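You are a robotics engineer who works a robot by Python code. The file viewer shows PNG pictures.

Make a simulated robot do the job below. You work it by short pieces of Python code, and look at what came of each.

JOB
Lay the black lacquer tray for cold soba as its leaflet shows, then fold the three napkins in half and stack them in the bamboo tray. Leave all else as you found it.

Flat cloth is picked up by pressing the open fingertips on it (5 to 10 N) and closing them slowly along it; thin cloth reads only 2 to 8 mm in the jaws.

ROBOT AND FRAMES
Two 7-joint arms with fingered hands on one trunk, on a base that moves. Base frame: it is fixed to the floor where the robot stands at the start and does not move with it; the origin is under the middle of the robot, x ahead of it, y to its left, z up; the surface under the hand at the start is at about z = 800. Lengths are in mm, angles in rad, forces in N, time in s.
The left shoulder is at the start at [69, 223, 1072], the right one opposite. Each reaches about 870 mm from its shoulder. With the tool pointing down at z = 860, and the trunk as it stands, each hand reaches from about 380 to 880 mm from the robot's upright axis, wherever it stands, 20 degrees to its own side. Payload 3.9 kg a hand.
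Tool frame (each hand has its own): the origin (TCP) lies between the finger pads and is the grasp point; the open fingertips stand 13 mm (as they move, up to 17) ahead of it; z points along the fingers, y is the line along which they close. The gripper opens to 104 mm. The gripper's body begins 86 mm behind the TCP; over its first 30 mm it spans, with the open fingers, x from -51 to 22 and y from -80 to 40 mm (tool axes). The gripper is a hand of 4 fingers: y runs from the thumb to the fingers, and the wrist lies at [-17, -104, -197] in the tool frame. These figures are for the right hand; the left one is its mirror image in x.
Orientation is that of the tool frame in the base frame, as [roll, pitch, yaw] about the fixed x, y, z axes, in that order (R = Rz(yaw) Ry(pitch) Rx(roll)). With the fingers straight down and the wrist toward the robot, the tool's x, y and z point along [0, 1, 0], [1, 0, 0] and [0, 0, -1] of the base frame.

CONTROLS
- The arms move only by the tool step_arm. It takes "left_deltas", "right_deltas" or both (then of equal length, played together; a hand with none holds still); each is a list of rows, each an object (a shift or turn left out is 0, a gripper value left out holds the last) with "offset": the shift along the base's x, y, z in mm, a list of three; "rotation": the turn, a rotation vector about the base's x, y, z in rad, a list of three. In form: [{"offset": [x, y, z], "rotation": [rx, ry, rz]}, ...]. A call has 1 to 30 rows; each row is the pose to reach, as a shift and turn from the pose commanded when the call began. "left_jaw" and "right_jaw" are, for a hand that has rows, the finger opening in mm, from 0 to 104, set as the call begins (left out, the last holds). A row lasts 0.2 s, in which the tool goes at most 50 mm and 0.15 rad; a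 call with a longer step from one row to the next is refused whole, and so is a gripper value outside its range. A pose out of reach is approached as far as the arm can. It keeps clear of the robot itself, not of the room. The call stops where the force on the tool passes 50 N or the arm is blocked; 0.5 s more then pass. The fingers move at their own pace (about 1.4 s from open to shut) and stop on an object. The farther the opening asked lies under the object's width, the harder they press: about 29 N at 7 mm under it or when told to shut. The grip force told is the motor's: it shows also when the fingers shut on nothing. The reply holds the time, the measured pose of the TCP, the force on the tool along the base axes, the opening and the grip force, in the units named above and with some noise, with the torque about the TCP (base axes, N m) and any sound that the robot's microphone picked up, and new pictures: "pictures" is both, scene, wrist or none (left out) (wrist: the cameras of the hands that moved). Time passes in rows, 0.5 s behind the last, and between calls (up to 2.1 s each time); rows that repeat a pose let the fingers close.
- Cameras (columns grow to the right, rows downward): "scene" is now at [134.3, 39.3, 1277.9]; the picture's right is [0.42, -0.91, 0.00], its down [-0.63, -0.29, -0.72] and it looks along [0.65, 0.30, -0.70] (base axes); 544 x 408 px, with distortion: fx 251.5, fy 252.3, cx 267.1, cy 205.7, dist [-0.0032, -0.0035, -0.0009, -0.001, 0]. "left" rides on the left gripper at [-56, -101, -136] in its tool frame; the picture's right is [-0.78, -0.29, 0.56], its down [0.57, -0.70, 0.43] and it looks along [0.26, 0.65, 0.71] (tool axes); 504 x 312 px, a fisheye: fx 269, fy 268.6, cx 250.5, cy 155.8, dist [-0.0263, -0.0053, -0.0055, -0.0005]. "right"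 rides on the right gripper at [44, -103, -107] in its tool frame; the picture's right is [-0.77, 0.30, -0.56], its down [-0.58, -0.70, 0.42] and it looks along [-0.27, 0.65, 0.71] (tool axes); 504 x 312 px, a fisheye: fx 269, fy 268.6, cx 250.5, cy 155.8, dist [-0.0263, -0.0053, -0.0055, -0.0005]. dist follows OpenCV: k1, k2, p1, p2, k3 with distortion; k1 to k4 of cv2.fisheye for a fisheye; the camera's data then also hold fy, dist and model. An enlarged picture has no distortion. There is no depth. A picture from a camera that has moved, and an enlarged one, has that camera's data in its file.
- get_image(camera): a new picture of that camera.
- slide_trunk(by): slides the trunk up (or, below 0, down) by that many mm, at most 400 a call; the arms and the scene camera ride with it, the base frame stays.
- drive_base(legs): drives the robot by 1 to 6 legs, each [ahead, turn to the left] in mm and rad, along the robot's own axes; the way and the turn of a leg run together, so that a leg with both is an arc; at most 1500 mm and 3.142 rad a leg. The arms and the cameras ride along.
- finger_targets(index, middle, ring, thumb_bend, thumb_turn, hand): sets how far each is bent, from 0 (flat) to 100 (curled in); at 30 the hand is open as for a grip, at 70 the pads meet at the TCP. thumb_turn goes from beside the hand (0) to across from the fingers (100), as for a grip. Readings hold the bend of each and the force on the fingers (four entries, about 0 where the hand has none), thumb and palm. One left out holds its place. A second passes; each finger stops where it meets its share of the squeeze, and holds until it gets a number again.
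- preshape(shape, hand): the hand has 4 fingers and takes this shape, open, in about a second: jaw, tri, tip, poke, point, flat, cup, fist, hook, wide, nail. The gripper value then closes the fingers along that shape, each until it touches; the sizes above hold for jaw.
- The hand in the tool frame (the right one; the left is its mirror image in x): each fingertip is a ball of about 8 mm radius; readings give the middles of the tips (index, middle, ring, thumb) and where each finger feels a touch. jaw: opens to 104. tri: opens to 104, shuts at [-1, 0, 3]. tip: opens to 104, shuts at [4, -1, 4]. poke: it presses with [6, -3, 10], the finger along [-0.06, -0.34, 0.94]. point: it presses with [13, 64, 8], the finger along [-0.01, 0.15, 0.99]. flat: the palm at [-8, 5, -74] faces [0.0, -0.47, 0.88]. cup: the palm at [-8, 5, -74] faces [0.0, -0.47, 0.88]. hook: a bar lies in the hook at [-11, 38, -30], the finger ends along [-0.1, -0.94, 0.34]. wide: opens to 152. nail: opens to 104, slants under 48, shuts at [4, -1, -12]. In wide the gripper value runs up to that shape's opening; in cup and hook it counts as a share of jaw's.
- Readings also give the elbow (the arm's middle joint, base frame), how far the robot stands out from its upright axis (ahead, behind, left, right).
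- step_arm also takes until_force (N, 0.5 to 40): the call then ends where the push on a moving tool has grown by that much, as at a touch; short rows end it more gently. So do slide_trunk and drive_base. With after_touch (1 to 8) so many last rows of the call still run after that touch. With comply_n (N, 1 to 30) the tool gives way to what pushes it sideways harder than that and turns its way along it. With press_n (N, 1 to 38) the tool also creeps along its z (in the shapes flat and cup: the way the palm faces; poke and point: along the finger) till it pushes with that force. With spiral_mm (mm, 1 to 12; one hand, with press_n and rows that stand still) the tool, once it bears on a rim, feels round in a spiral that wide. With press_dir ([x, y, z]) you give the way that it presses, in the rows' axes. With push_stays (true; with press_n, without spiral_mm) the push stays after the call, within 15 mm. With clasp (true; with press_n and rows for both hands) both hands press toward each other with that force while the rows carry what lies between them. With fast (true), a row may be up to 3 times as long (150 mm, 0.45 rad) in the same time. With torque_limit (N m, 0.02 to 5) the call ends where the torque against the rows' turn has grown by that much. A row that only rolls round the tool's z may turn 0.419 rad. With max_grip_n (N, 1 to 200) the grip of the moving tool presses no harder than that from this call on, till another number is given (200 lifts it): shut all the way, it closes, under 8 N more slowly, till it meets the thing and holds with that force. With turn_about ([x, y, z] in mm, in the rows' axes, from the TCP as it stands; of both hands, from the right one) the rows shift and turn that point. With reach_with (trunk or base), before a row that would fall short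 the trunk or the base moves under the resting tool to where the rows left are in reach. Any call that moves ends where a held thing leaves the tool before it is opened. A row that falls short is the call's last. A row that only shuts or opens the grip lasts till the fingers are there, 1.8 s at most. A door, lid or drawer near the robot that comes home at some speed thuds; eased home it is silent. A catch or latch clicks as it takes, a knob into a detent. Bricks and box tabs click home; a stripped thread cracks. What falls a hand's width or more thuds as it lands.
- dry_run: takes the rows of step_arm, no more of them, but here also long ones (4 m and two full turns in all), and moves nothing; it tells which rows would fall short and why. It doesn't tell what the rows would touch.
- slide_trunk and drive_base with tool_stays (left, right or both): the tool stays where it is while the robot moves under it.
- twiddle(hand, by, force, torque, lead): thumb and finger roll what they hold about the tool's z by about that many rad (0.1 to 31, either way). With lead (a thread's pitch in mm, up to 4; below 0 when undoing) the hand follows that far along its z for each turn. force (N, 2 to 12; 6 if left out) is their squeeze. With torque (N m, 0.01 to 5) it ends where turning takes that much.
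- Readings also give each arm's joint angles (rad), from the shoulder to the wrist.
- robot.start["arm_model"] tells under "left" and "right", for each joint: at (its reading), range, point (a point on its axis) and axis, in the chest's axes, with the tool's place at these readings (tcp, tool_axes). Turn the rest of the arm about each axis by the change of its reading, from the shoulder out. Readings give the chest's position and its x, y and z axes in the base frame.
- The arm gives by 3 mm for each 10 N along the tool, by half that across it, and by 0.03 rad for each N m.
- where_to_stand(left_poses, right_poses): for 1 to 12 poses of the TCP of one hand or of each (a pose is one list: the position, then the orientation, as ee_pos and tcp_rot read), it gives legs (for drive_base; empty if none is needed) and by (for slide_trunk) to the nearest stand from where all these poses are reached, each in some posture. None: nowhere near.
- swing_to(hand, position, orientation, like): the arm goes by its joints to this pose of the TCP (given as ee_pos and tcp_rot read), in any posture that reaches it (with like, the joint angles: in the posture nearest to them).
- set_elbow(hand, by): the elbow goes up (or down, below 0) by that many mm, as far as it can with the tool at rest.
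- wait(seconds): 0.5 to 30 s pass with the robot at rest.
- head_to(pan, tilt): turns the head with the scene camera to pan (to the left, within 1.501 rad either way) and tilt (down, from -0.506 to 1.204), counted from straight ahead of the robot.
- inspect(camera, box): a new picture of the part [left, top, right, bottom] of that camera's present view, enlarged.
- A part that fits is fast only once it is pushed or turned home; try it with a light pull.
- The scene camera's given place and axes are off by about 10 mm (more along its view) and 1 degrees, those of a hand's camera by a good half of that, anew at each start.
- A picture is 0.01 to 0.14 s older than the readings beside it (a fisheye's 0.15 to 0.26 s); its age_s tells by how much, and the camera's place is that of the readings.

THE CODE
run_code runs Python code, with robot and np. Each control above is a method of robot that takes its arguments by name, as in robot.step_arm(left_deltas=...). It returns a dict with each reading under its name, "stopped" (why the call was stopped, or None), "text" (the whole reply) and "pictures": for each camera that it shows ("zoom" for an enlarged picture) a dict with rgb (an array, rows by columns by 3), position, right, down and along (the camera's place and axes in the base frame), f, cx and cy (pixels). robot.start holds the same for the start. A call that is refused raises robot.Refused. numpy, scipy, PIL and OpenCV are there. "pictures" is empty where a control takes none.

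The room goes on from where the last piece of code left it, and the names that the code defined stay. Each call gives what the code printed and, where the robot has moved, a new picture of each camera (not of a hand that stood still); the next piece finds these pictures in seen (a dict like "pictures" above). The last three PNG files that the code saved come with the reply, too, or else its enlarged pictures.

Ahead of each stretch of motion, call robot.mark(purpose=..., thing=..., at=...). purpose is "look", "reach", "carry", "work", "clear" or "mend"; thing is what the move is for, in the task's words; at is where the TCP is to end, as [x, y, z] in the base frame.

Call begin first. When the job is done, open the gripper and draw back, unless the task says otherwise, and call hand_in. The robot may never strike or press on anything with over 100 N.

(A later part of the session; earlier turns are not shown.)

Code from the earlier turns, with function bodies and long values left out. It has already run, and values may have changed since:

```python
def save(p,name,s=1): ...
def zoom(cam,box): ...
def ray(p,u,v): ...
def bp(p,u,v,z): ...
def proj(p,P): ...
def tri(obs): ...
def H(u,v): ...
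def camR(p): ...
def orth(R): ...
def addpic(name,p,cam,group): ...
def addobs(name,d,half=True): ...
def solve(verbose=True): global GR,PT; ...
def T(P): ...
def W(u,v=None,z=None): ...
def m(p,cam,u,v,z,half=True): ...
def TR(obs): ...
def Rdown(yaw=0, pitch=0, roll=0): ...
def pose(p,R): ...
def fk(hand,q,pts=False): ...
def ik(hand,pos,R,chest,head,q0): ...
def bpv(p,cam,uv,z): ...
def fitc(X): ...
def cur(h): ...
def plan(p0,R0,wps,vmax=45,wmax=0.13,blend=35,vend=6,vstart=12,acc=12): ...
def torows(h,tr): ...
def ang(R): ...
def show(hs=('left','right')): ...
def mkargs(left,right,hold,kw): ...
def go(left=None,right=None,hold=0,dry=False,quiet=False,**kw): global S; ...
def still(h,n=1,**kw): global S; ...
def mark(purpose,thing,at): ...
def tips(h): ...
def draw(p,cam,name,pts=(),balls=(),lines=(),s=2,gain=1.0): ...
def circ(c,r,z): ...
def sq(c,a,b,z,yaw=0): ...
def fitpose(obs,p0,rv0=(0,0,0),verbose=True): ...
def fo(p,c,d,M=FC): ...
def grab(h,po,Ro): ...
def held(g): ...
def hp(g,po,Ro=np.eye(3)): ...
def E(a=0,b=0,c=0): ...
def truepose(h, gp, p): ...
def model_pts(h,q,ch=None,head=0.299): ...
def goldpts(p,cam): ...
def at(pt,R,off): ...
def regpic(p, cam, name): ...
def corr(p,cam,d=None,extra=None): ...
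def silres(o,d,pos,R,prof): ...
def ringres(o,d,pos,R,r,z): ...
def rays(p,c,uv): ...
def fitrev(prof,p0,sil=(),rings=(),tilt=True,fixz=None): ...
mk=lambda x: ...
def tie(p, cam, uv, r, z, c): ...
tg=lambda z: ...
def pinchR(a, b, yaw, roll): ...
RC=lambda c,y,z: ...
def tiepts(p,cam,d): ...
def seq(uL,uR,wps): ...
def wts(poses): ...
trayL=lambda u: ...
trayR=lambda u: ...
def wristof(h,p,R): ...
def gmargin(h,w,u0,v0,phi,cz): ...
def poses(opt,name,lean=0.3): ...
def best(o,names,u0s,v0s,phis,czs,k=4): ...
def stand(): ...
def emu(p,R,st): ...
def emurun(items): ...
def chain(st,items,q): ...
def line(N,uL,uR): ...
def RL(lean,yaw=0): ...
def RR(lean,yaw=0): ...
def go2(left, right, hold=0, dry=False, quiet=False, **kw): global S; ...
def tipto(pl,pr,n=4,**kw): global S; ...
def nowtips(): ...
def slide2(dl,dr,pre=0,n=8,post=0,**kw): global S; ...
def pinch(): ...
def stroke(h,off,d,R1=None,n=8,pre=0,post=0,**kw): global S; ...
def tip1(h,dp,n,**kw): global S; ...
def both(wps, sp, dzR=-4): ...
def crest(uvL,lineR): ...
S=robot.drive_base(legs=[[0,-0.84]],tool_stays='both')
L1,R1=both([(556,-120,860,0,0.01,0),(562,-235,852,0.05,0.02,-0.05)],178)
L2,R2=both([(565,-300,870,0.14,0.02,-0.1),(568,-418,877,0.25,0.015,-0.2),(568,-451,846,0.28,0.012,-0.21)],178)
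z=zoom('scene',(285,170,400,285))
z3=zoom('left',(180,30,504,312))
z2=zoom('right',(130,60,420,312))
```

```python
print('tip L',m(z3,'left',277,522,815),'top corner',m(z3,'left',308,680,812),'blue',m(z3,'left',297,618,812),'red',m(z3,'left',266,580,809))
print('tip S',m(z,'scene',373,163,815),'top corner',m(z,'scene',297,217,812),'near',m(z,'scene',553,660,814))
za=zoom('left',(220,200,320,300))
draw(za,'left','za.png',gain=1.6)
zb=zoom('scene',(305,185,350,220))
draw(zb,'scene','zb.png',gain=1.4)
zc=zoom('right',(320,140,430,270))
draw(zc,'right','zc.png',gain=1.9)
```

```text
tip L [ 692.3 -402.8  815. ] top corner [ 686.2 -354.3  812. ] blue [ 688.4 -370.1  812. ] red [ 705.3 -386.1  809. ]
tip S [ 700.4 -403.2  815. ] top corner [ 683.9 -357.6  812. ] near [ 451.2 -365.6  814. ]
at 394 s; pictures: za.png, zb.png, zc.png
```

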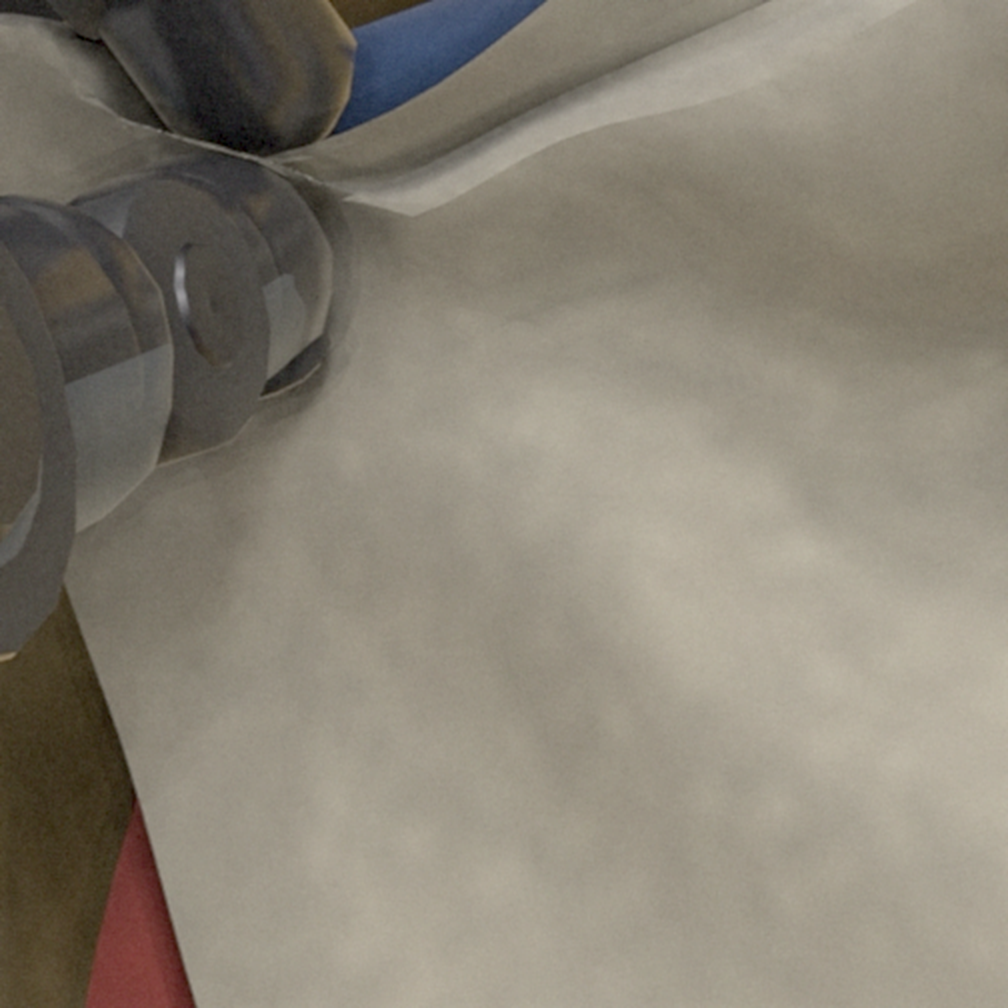

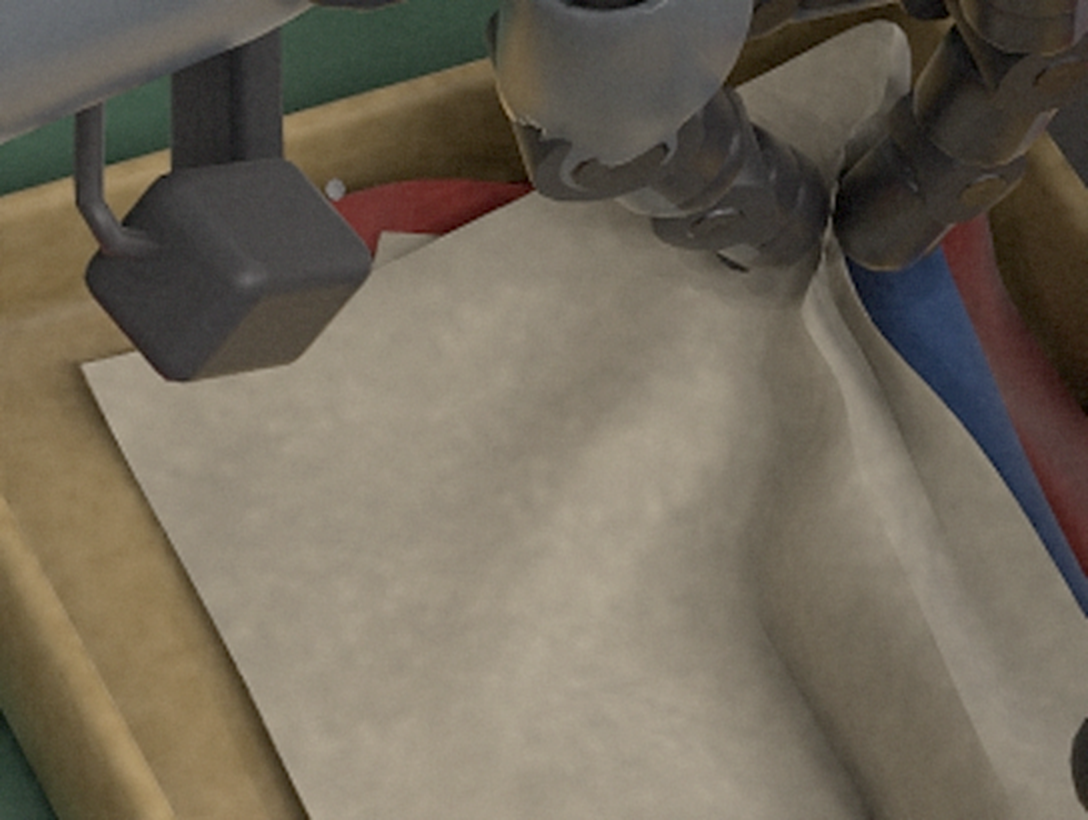

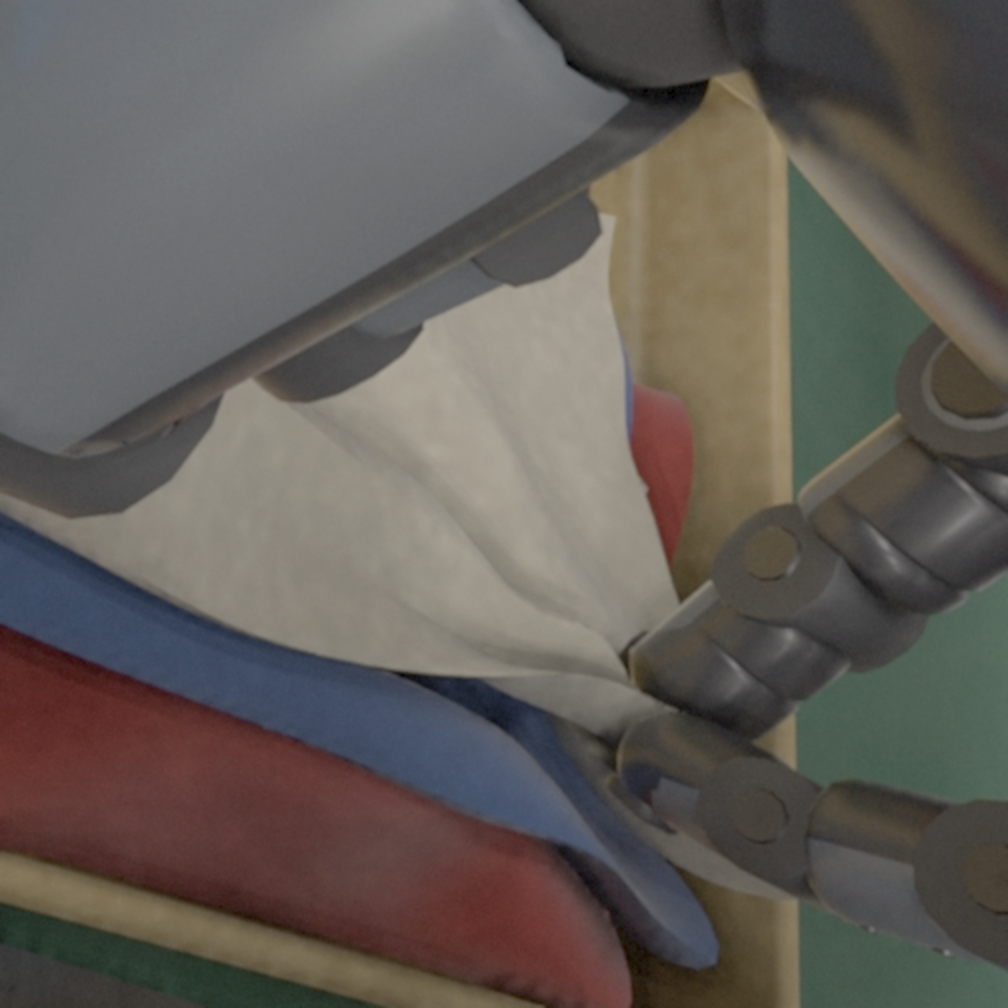

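```python
print(TR([(zb,'scene',381,233),(z3,'left',277,522),(zc,'right',646,492)]))
print(TR([(zb,'scene',82,365),(z3,'left',308,680),(zc,'right',613,215)]))
print(TR([(z,'scene',553,660),(z2,'right',355,134)]))
print('fold far',TR([(zb,'scene',890,22),(z3,'left',240,356)]))
zd=zoom('right',(200,100,300,220))
draw(zd,'right','zd.png',gain=2.0)
ze=zoom('scene',(330,230,385,275))
draw(ze,'scene','ze.png',gain=1.5)
zf=zoom('right',(260,190,420,290))
draw(zf,'right','zf.png',gain=2.0)
```

```text
(array([ 696.2, -407.4,  809. ]), [1.9, 1.9, 0.9])
(array([ 688. , -357.1,  807.6]), [2.0, 2.6, 0.8])
(array([ 450.1, -365.5,  814.1]), [1.0, 1.0])
fold far (array([ 675.3, -466.5,  856.9]), [0.7, 0.7])
at 399 s; pictures: zd.png, ze.png, zf.png
```

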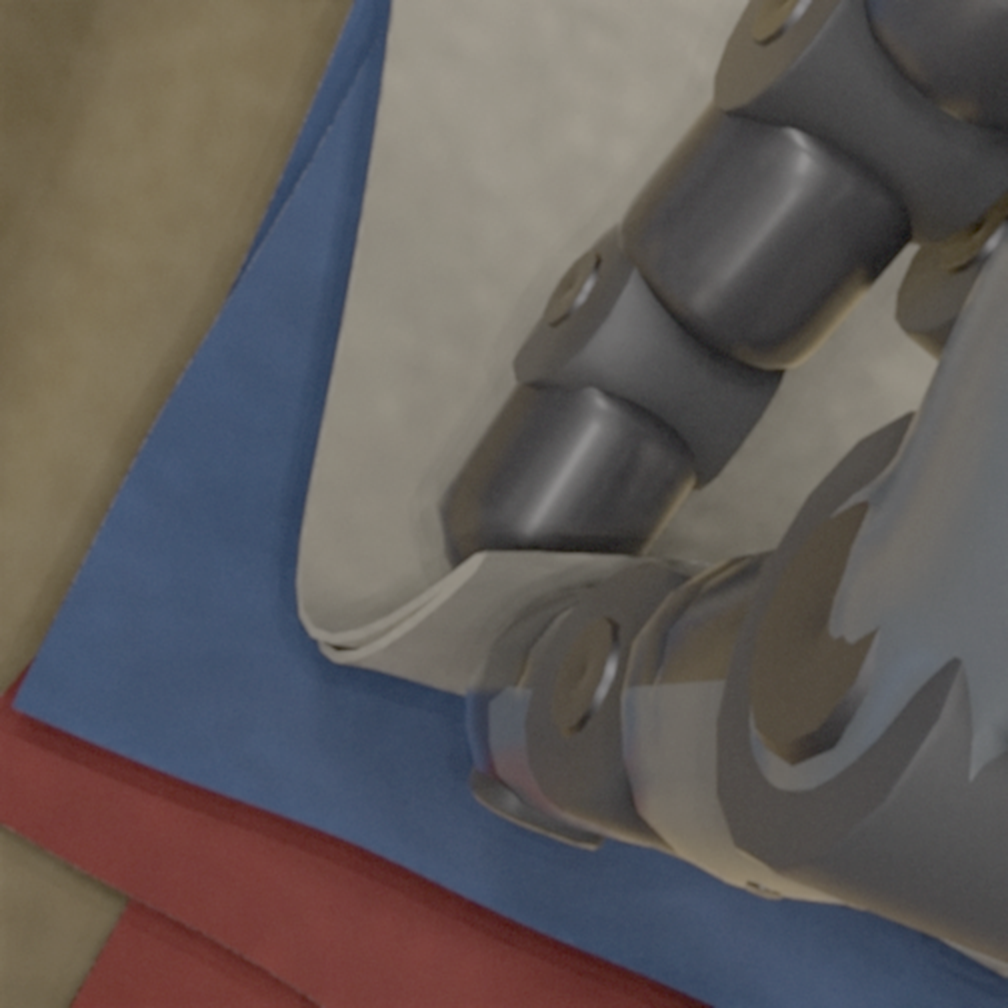

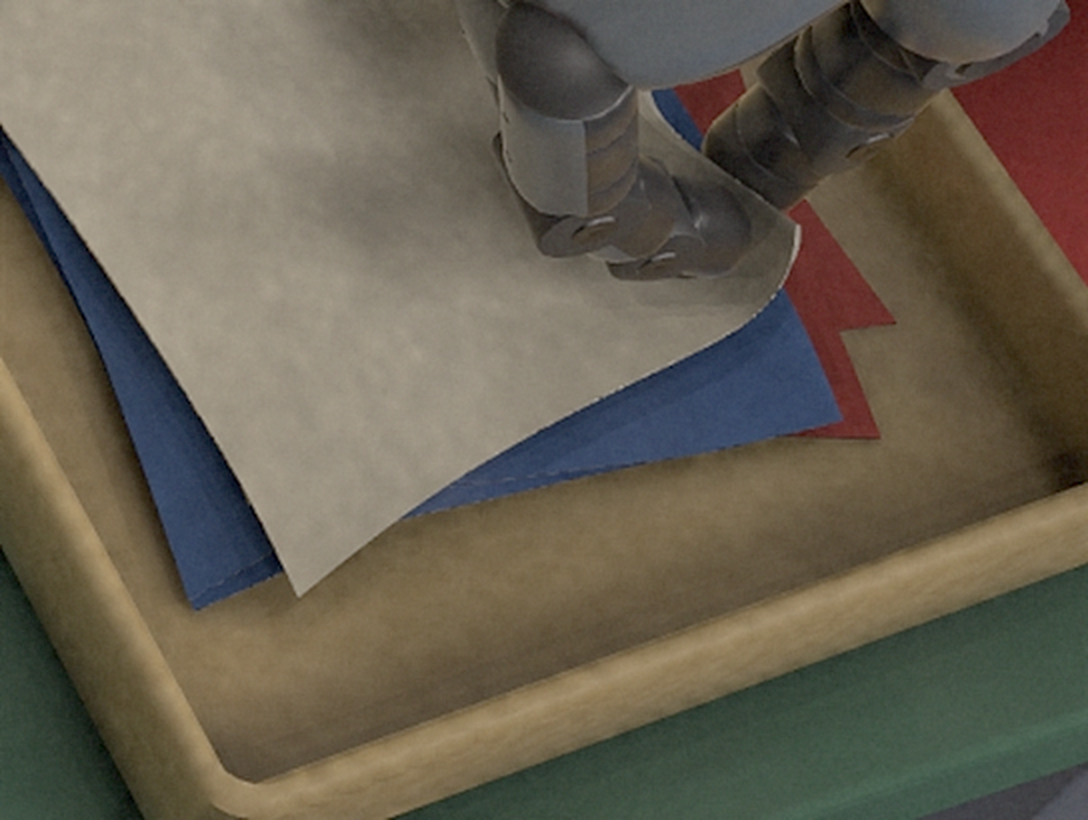

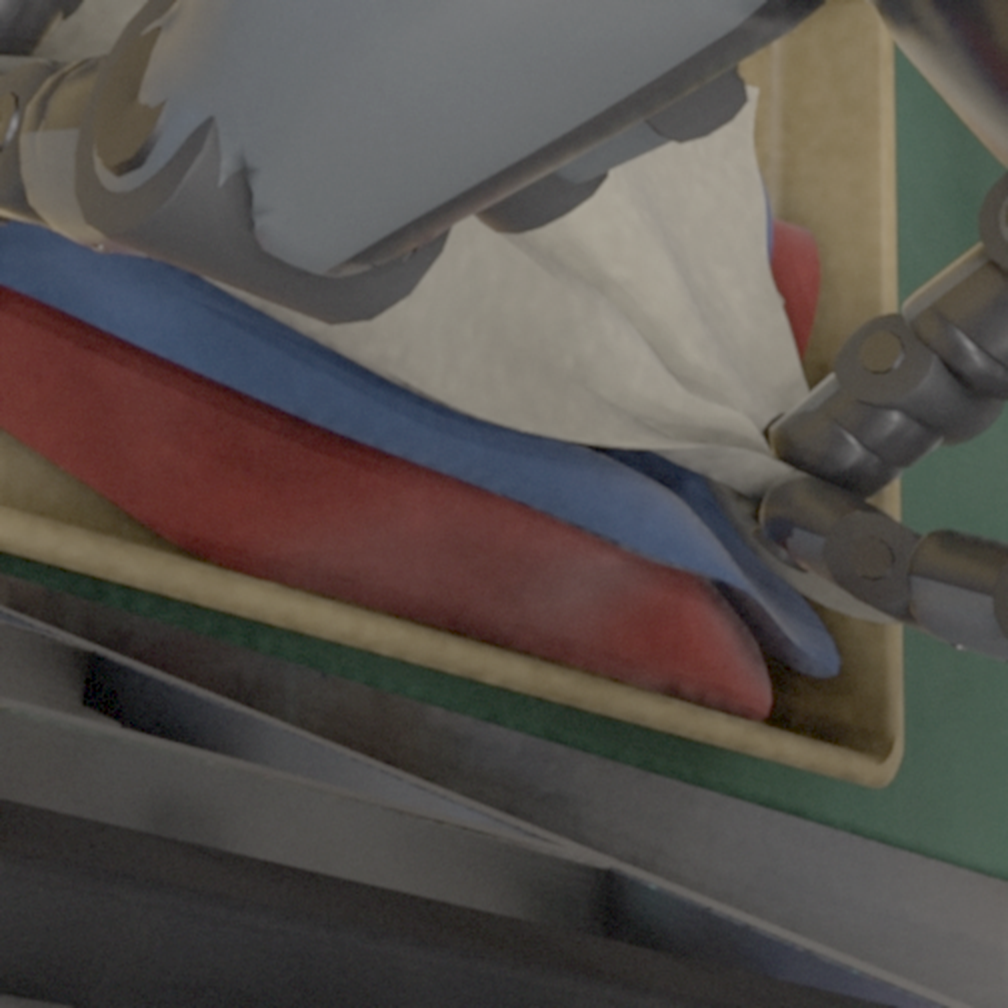

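```python
L3,R3=both([(568,-428,888,0.22,0.012,-0.17),(567,-385,928,0.14,0.012,-0.1),(566,-320,948,0.07,0.012,-0.06),(563,-222,936,0.0,0.012,-0.03)],178)
go2(L3,R3,dry=True,vmax=22,vstart=8,acc=6,vend=4,blend=20)
```

```text
15 rows ['every row is in reach']
at 401 s; pictures: scene
```

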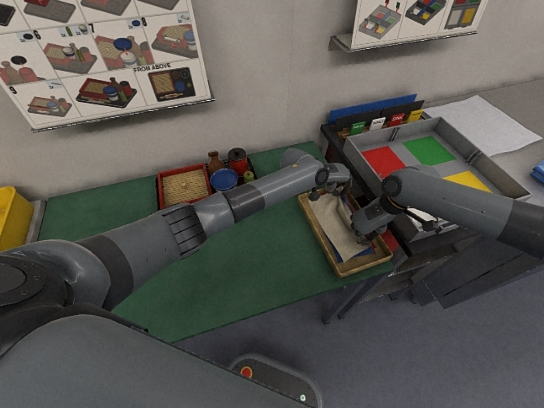

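```python
mark('mend','white napkin',(563,-222,936))
go2(L3,R3,vmax=22,vstart=8,acc=6,vend=4,blend=20)
print(S['stopped'],pinch())
z=zoom('scene',(215,170,345,310))
draw(z,'scene','z.png',gain=1.4)
z3=zoom('left',(180,30,504,312))
draw(z3,'left','z3.png',gain=1.5)
z2=zoom('right',(130,60,420,312))
draw(z2,'right','z2.png',gain=1.6)
```

```text
left [ 656.9 -220.   936.7] yaw -1.558 z-axis(0.005,-0.006) F [ 0.3 -0.6 -0.4] M [ 0.04  0.04 -0.04] gap 7.6 grip 14.0 ff [0.1, 0.1, 0.0, 0.0, 0.1, 0.1] elbow [ 537.  208. 1093.]
right [ 477.8 -221.6  933.3] yaw 1.557 z-axis(0.003,-0.005) F [ 0.  -0.5 -0.1] M [ 0.07 -0.01 -0.02] gap 9.2 grip 13.5 ff [0.0, 0.1, 0.0, 0.0, 0.0, 0.1] elbow [ 203. -495. 1238.]
["left joints allow a turn about the tool's z of: [3.142, -1.396]", "right joints allow a turn about the tool's z of: [2.618, -1.571]"]
None [array([ 652.38 , -220.322,  935.479]), array([ 474.271, -222.609,  931.794])]
at 406 s; pictures: scene, right, left, z.png, z3.png, z2.png
```

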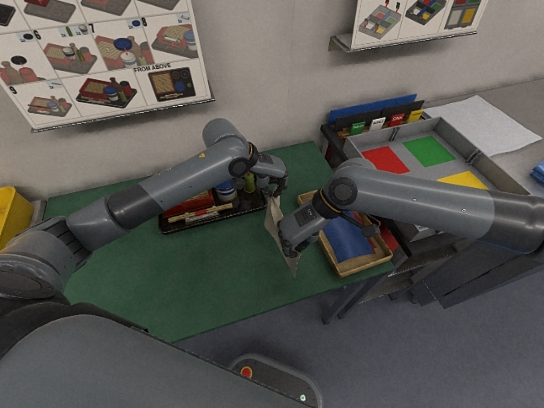

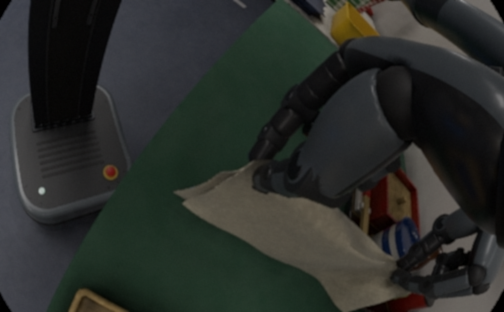

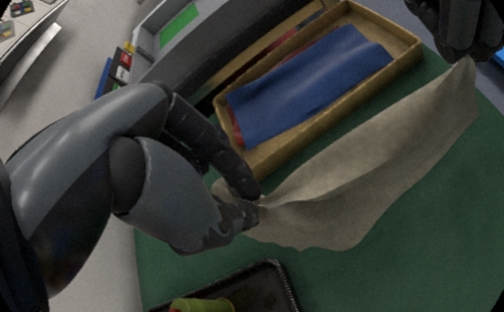

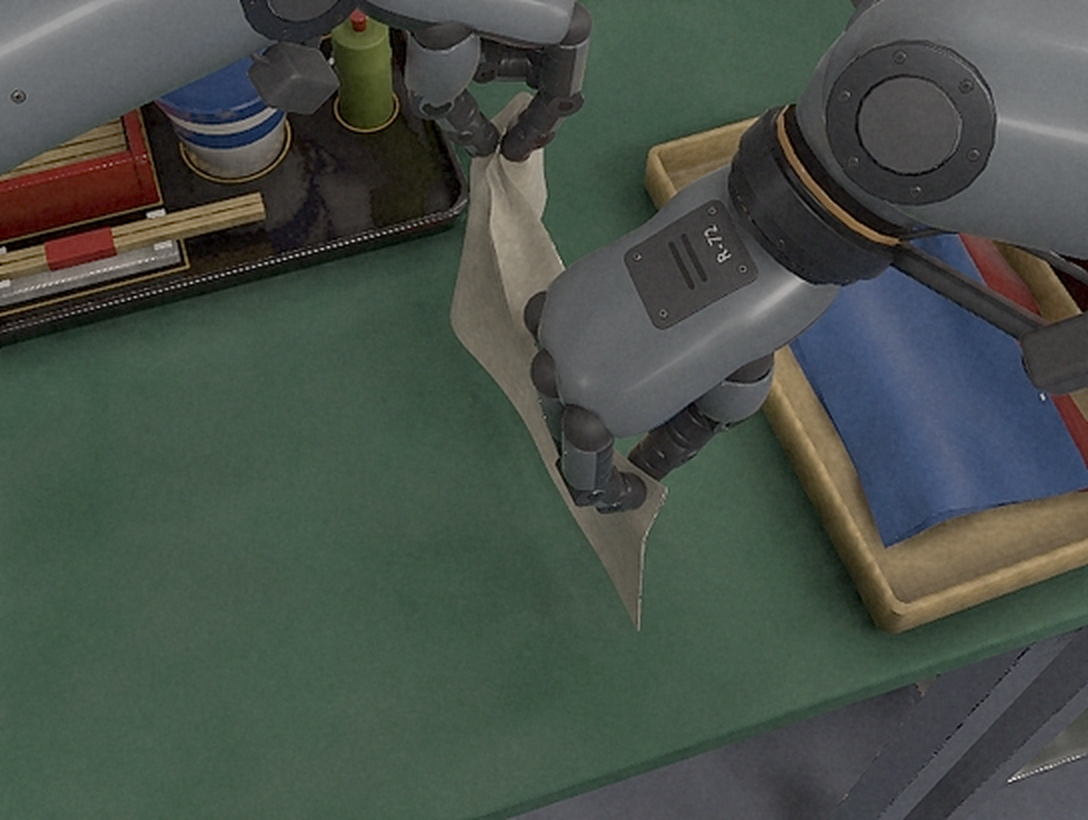

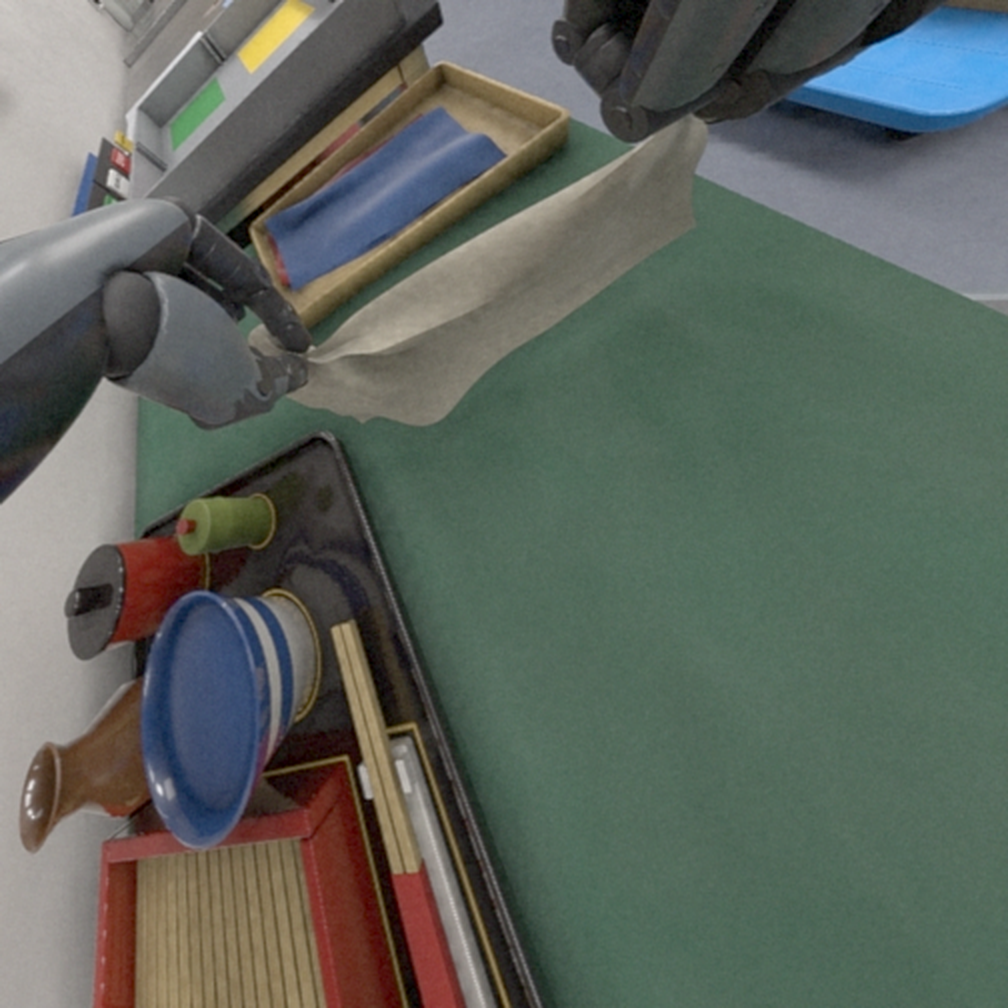

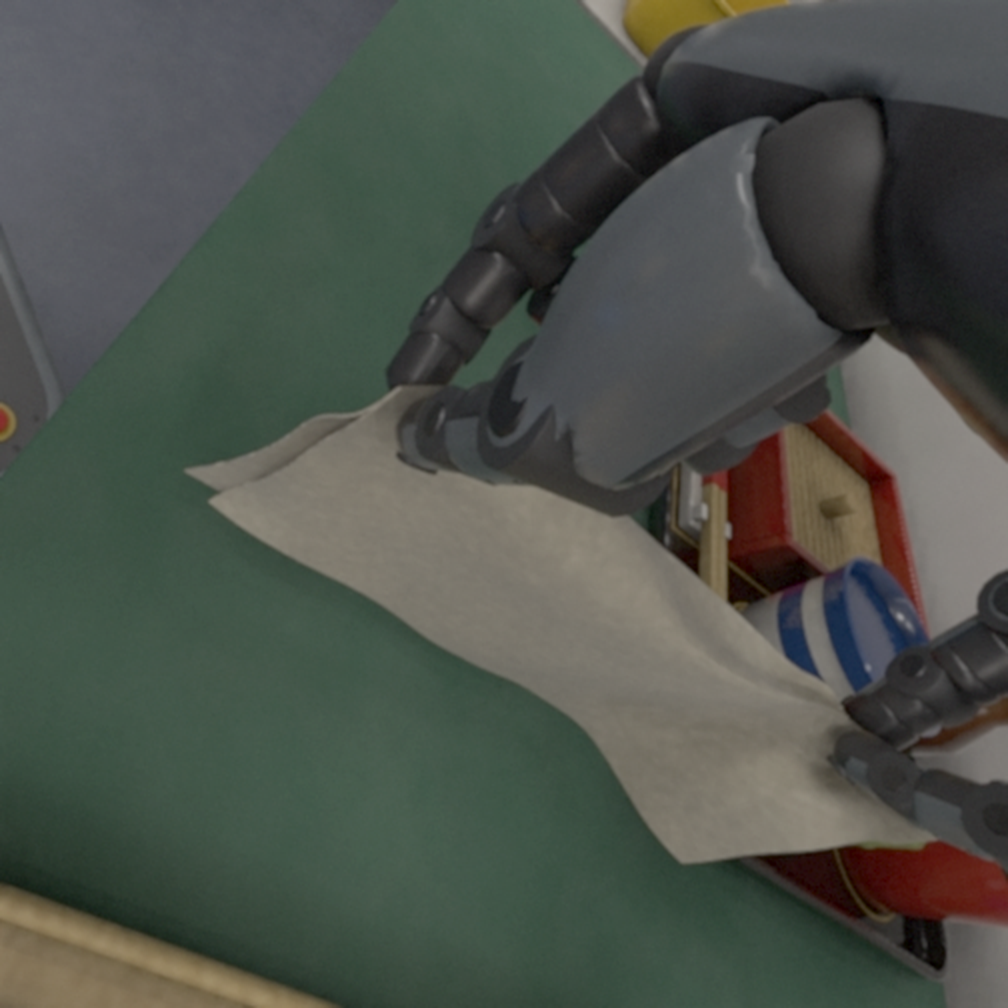

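```python
pl,pr=pinch(); pr=pr+[0,0,4]
a,e=TR([(z2,'right',683,863),(z,'scene',542,218)]); print('lower far',a,e,np.linalg.norm(a-pl))
b,e=TR([(z2,'right',184,471),(z,'scene',639,631),(z3,'left',695,226)]); print('top near',b,e,np.linalg.norm(b-pr))
za=zoom('left',(240,175,330,260)); draw(za,'left','za.png',gain=1.6,pts=[a])
zb=zoom('scene',(255,180,295,250)); draw(zb,'scene','zb.png',gain=1.5,pts=[a])
zc=zoom('right',(290,215,430,312)); draw(zc,'right','zc.png',gain=1.8,pts=[a])
```

```text
lower far [ 669.5 -254.5  847.8] [6.8, 6.8] 95.64958524287368
top near [ 446.5 -218.   826.2] [1.1, 2.8, 3.5] 113.15184166859287
at 406 s; pictures: za.png, zb.png, zc.png
```

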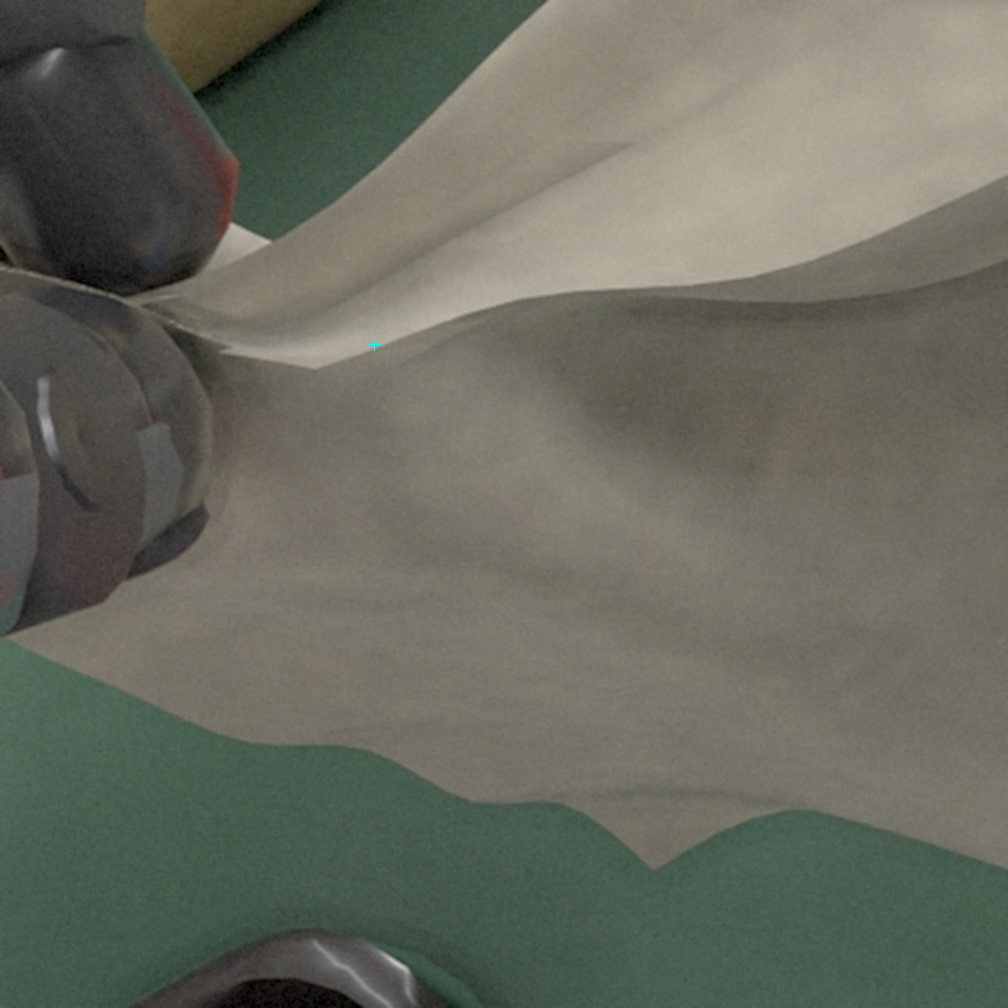

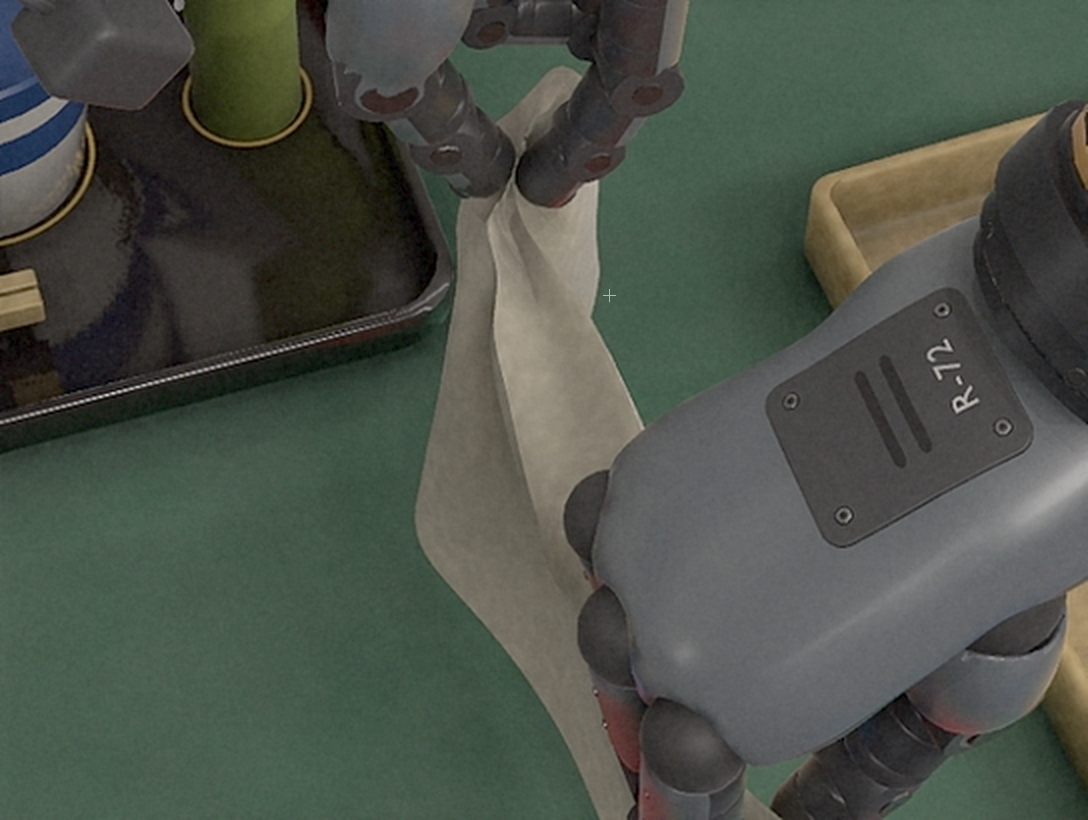

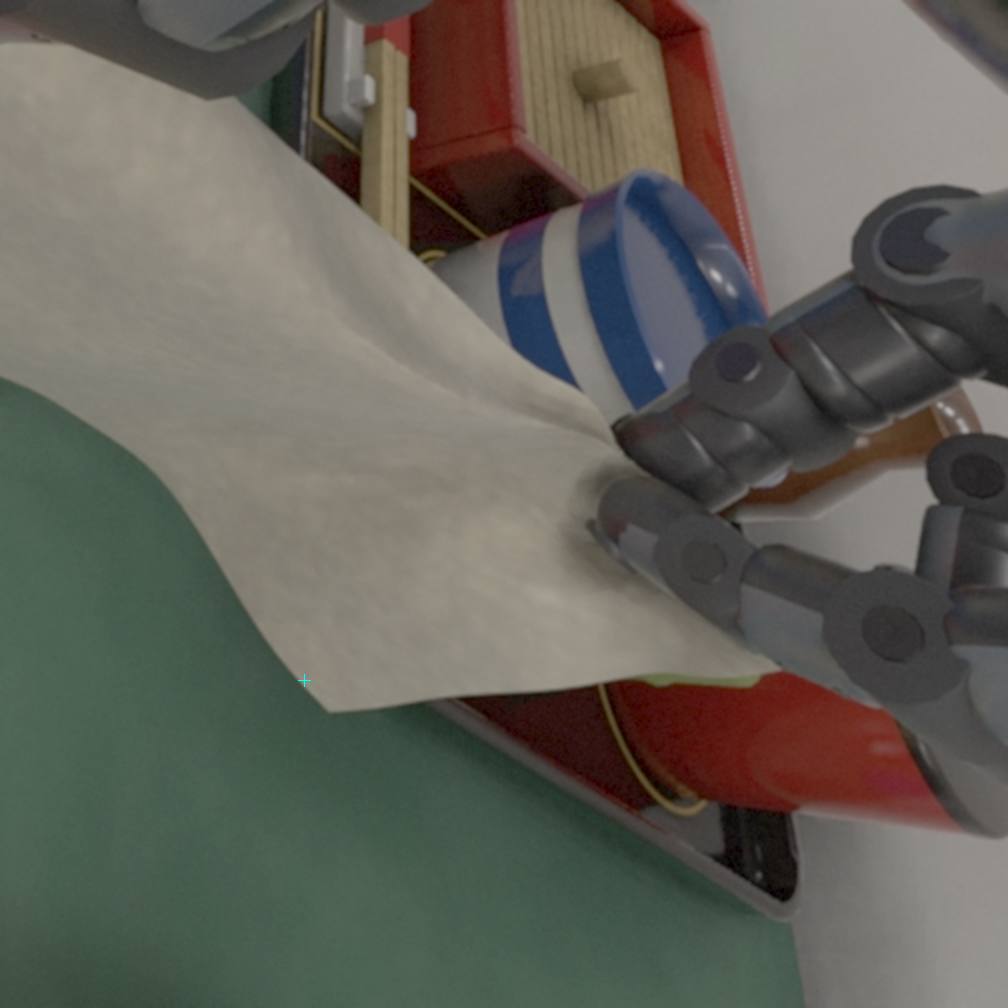

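```python
print('lower far (right cam)')
for zz in range(825,861,5):
    q=m(zc,'right',330,712,zz); print(q, round(np.linalg.norm(q-pl),1))
print('top far (left cam)')
for zz in range(815,851,5):
    q=m(za,'left',655,869,zz); print(q, round(np.linalg.norm(q-pl),1))
print('lower near (right cam)')
for zz in range(820,851,5):
    q=m(z2,'right',208,501,zz); print(q, round(np.linalg.norm(q-pr),1))
zd=zoom('scene',(278,250,312,285)); draw(zd,'scene','zd.png',gain=1.5,pts=[b])
```

```text
lower far (right cam)
[ 707.3 -249.6  825. ] 126.8
[ 700.9 -251.3  830. ] 120.2
[ 694.4 -253.1  835. ] 113.7
[ 688.  -254.8  840. ] 107.6
[ 681.5 -256.5  845. ] 101.7
[ 675.  -258.3  850. ] 96.2
[ 668.6 -260.   855. ] 91.2
[ 662.1 -261.7  860. ] 86.6
top far (left cam)
[ 675.9 -211.5  815. ] 123.1
[ 674.2 -209.9  820. ] 118.0
[ 672.4 -208.3  825. ] 112.9
[ 670.7 -206.7  830. ] 107.9
[ 669.  -205.1  835. ] 103.0
[ 667.3 -203.5  840. ] 98.1
[ 665.5 -201.9  845. ] 93.3
[ 663.8 -200.3  850. ] 88.5
lower near (right cam)
[ 459.7 -221.   820. ] 116.7
[ 458.7 -223.3  825. ] 111.9
[ 457.8 -225.6  830. ] 107.1
[ 456.9 -227.9  835. ] 102.4
[ 456.  -230.2  840. ] 97.8
[ 455.1 -232.5  845. ] 93.3
[ 454.2 -234.9  850. ] 89.0
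at 406 s; pictures: zd.png
```

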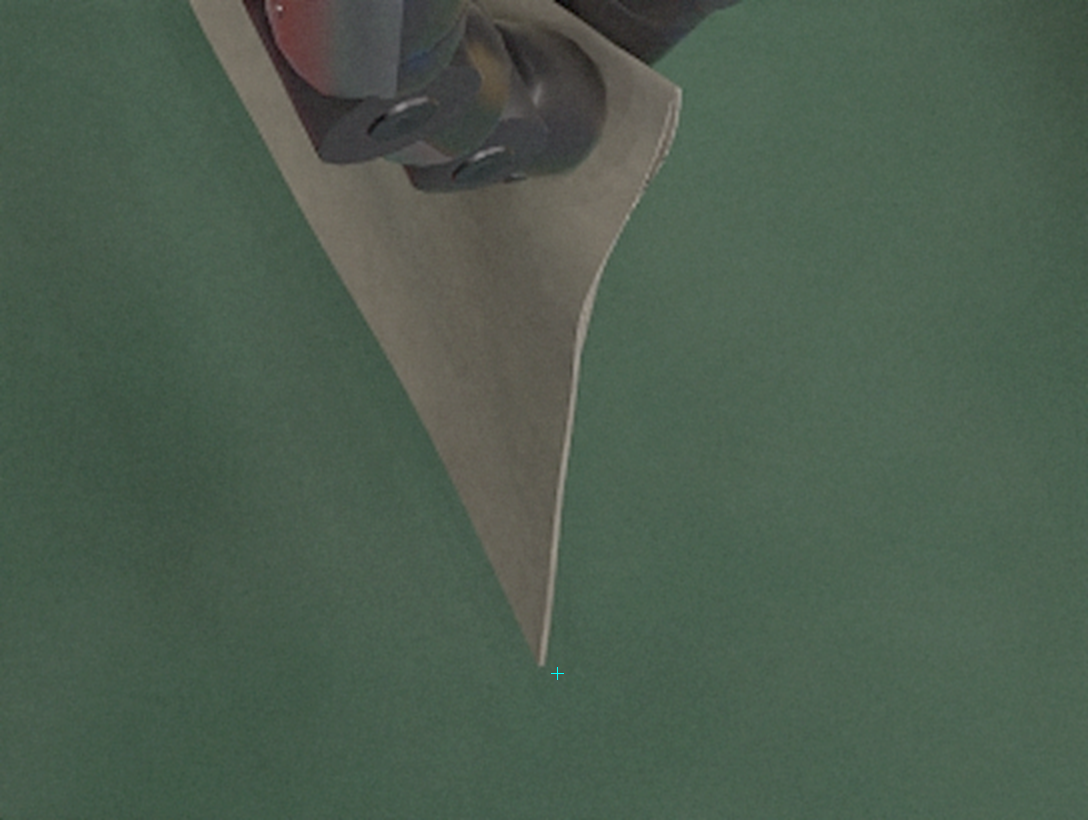

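```python
L4,R4=both([(563,-256,897,0.02,0.012,-0.04),(564,-296,864,0.07,0.012,-0.07),(565,-332,853,0.12,0.012,-0.1),(567,-410,850,0.24,0.012,-0.19),(567,-454,845,0.28,0.012,-0.21)],178)
go2(L4,R4,dry=True,vmax=18,vstart=6,acc=5,vend=4,blend=15)
mark('mend','white napkin',(567,-454,845))
go2(L4,R4,vmax=18,vstart=6,acc=5,vend=4,blend=15)
print(S['stopped'],pinch())
z=zoom('scene',(285,170,400,285))
draw(z,'scene','z.png',gain=1.4)
z3=zoom('left',(180,30,504,312))
draw(z3,'left','z3.png',gain=1.5)
z2=zoom('right',(130,60,420,312))
draw(z2,'right','z2.png',gain=1.6)
```

```text
18 rows ['every row is in reach']
left [ 660.4 -452.4  846.4] yaw -1.558 z-axis(0.001,-0.269) F [ 0.9 -0.6  0. ] M [ 0.05  0.08 -0.11] gap 7.6 grip 13.7 ff [0.0, 0.0, 0.0, 0.0, 0.0, 0.0] elbow [ 516.    7. 1079.]
right [ 481.7 -455.   842.2] yaw 1.373 z-axis(-0.056,-0.268) F [ 0.3  0.  -0.1] M [0.01 0.05 0.01] gap 9.2 grip 13.7 ff [0.0, 0.0, 0.0, 0.1, 0.1, 0.0] elbow [ 175. -505. 1223.]
["left joints allow a turn about the tool's z of: [0.524, -1.047]", "right joints allow a turn about the tool's z of: [3.491, -1.222]"]
None [array([ 655.873, -453.096,  845.334]), array([ 478.037, -455.653,  841.038])]
at 412 s; pictures: scene, right, left, z.png, z3.png, z2.png
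```

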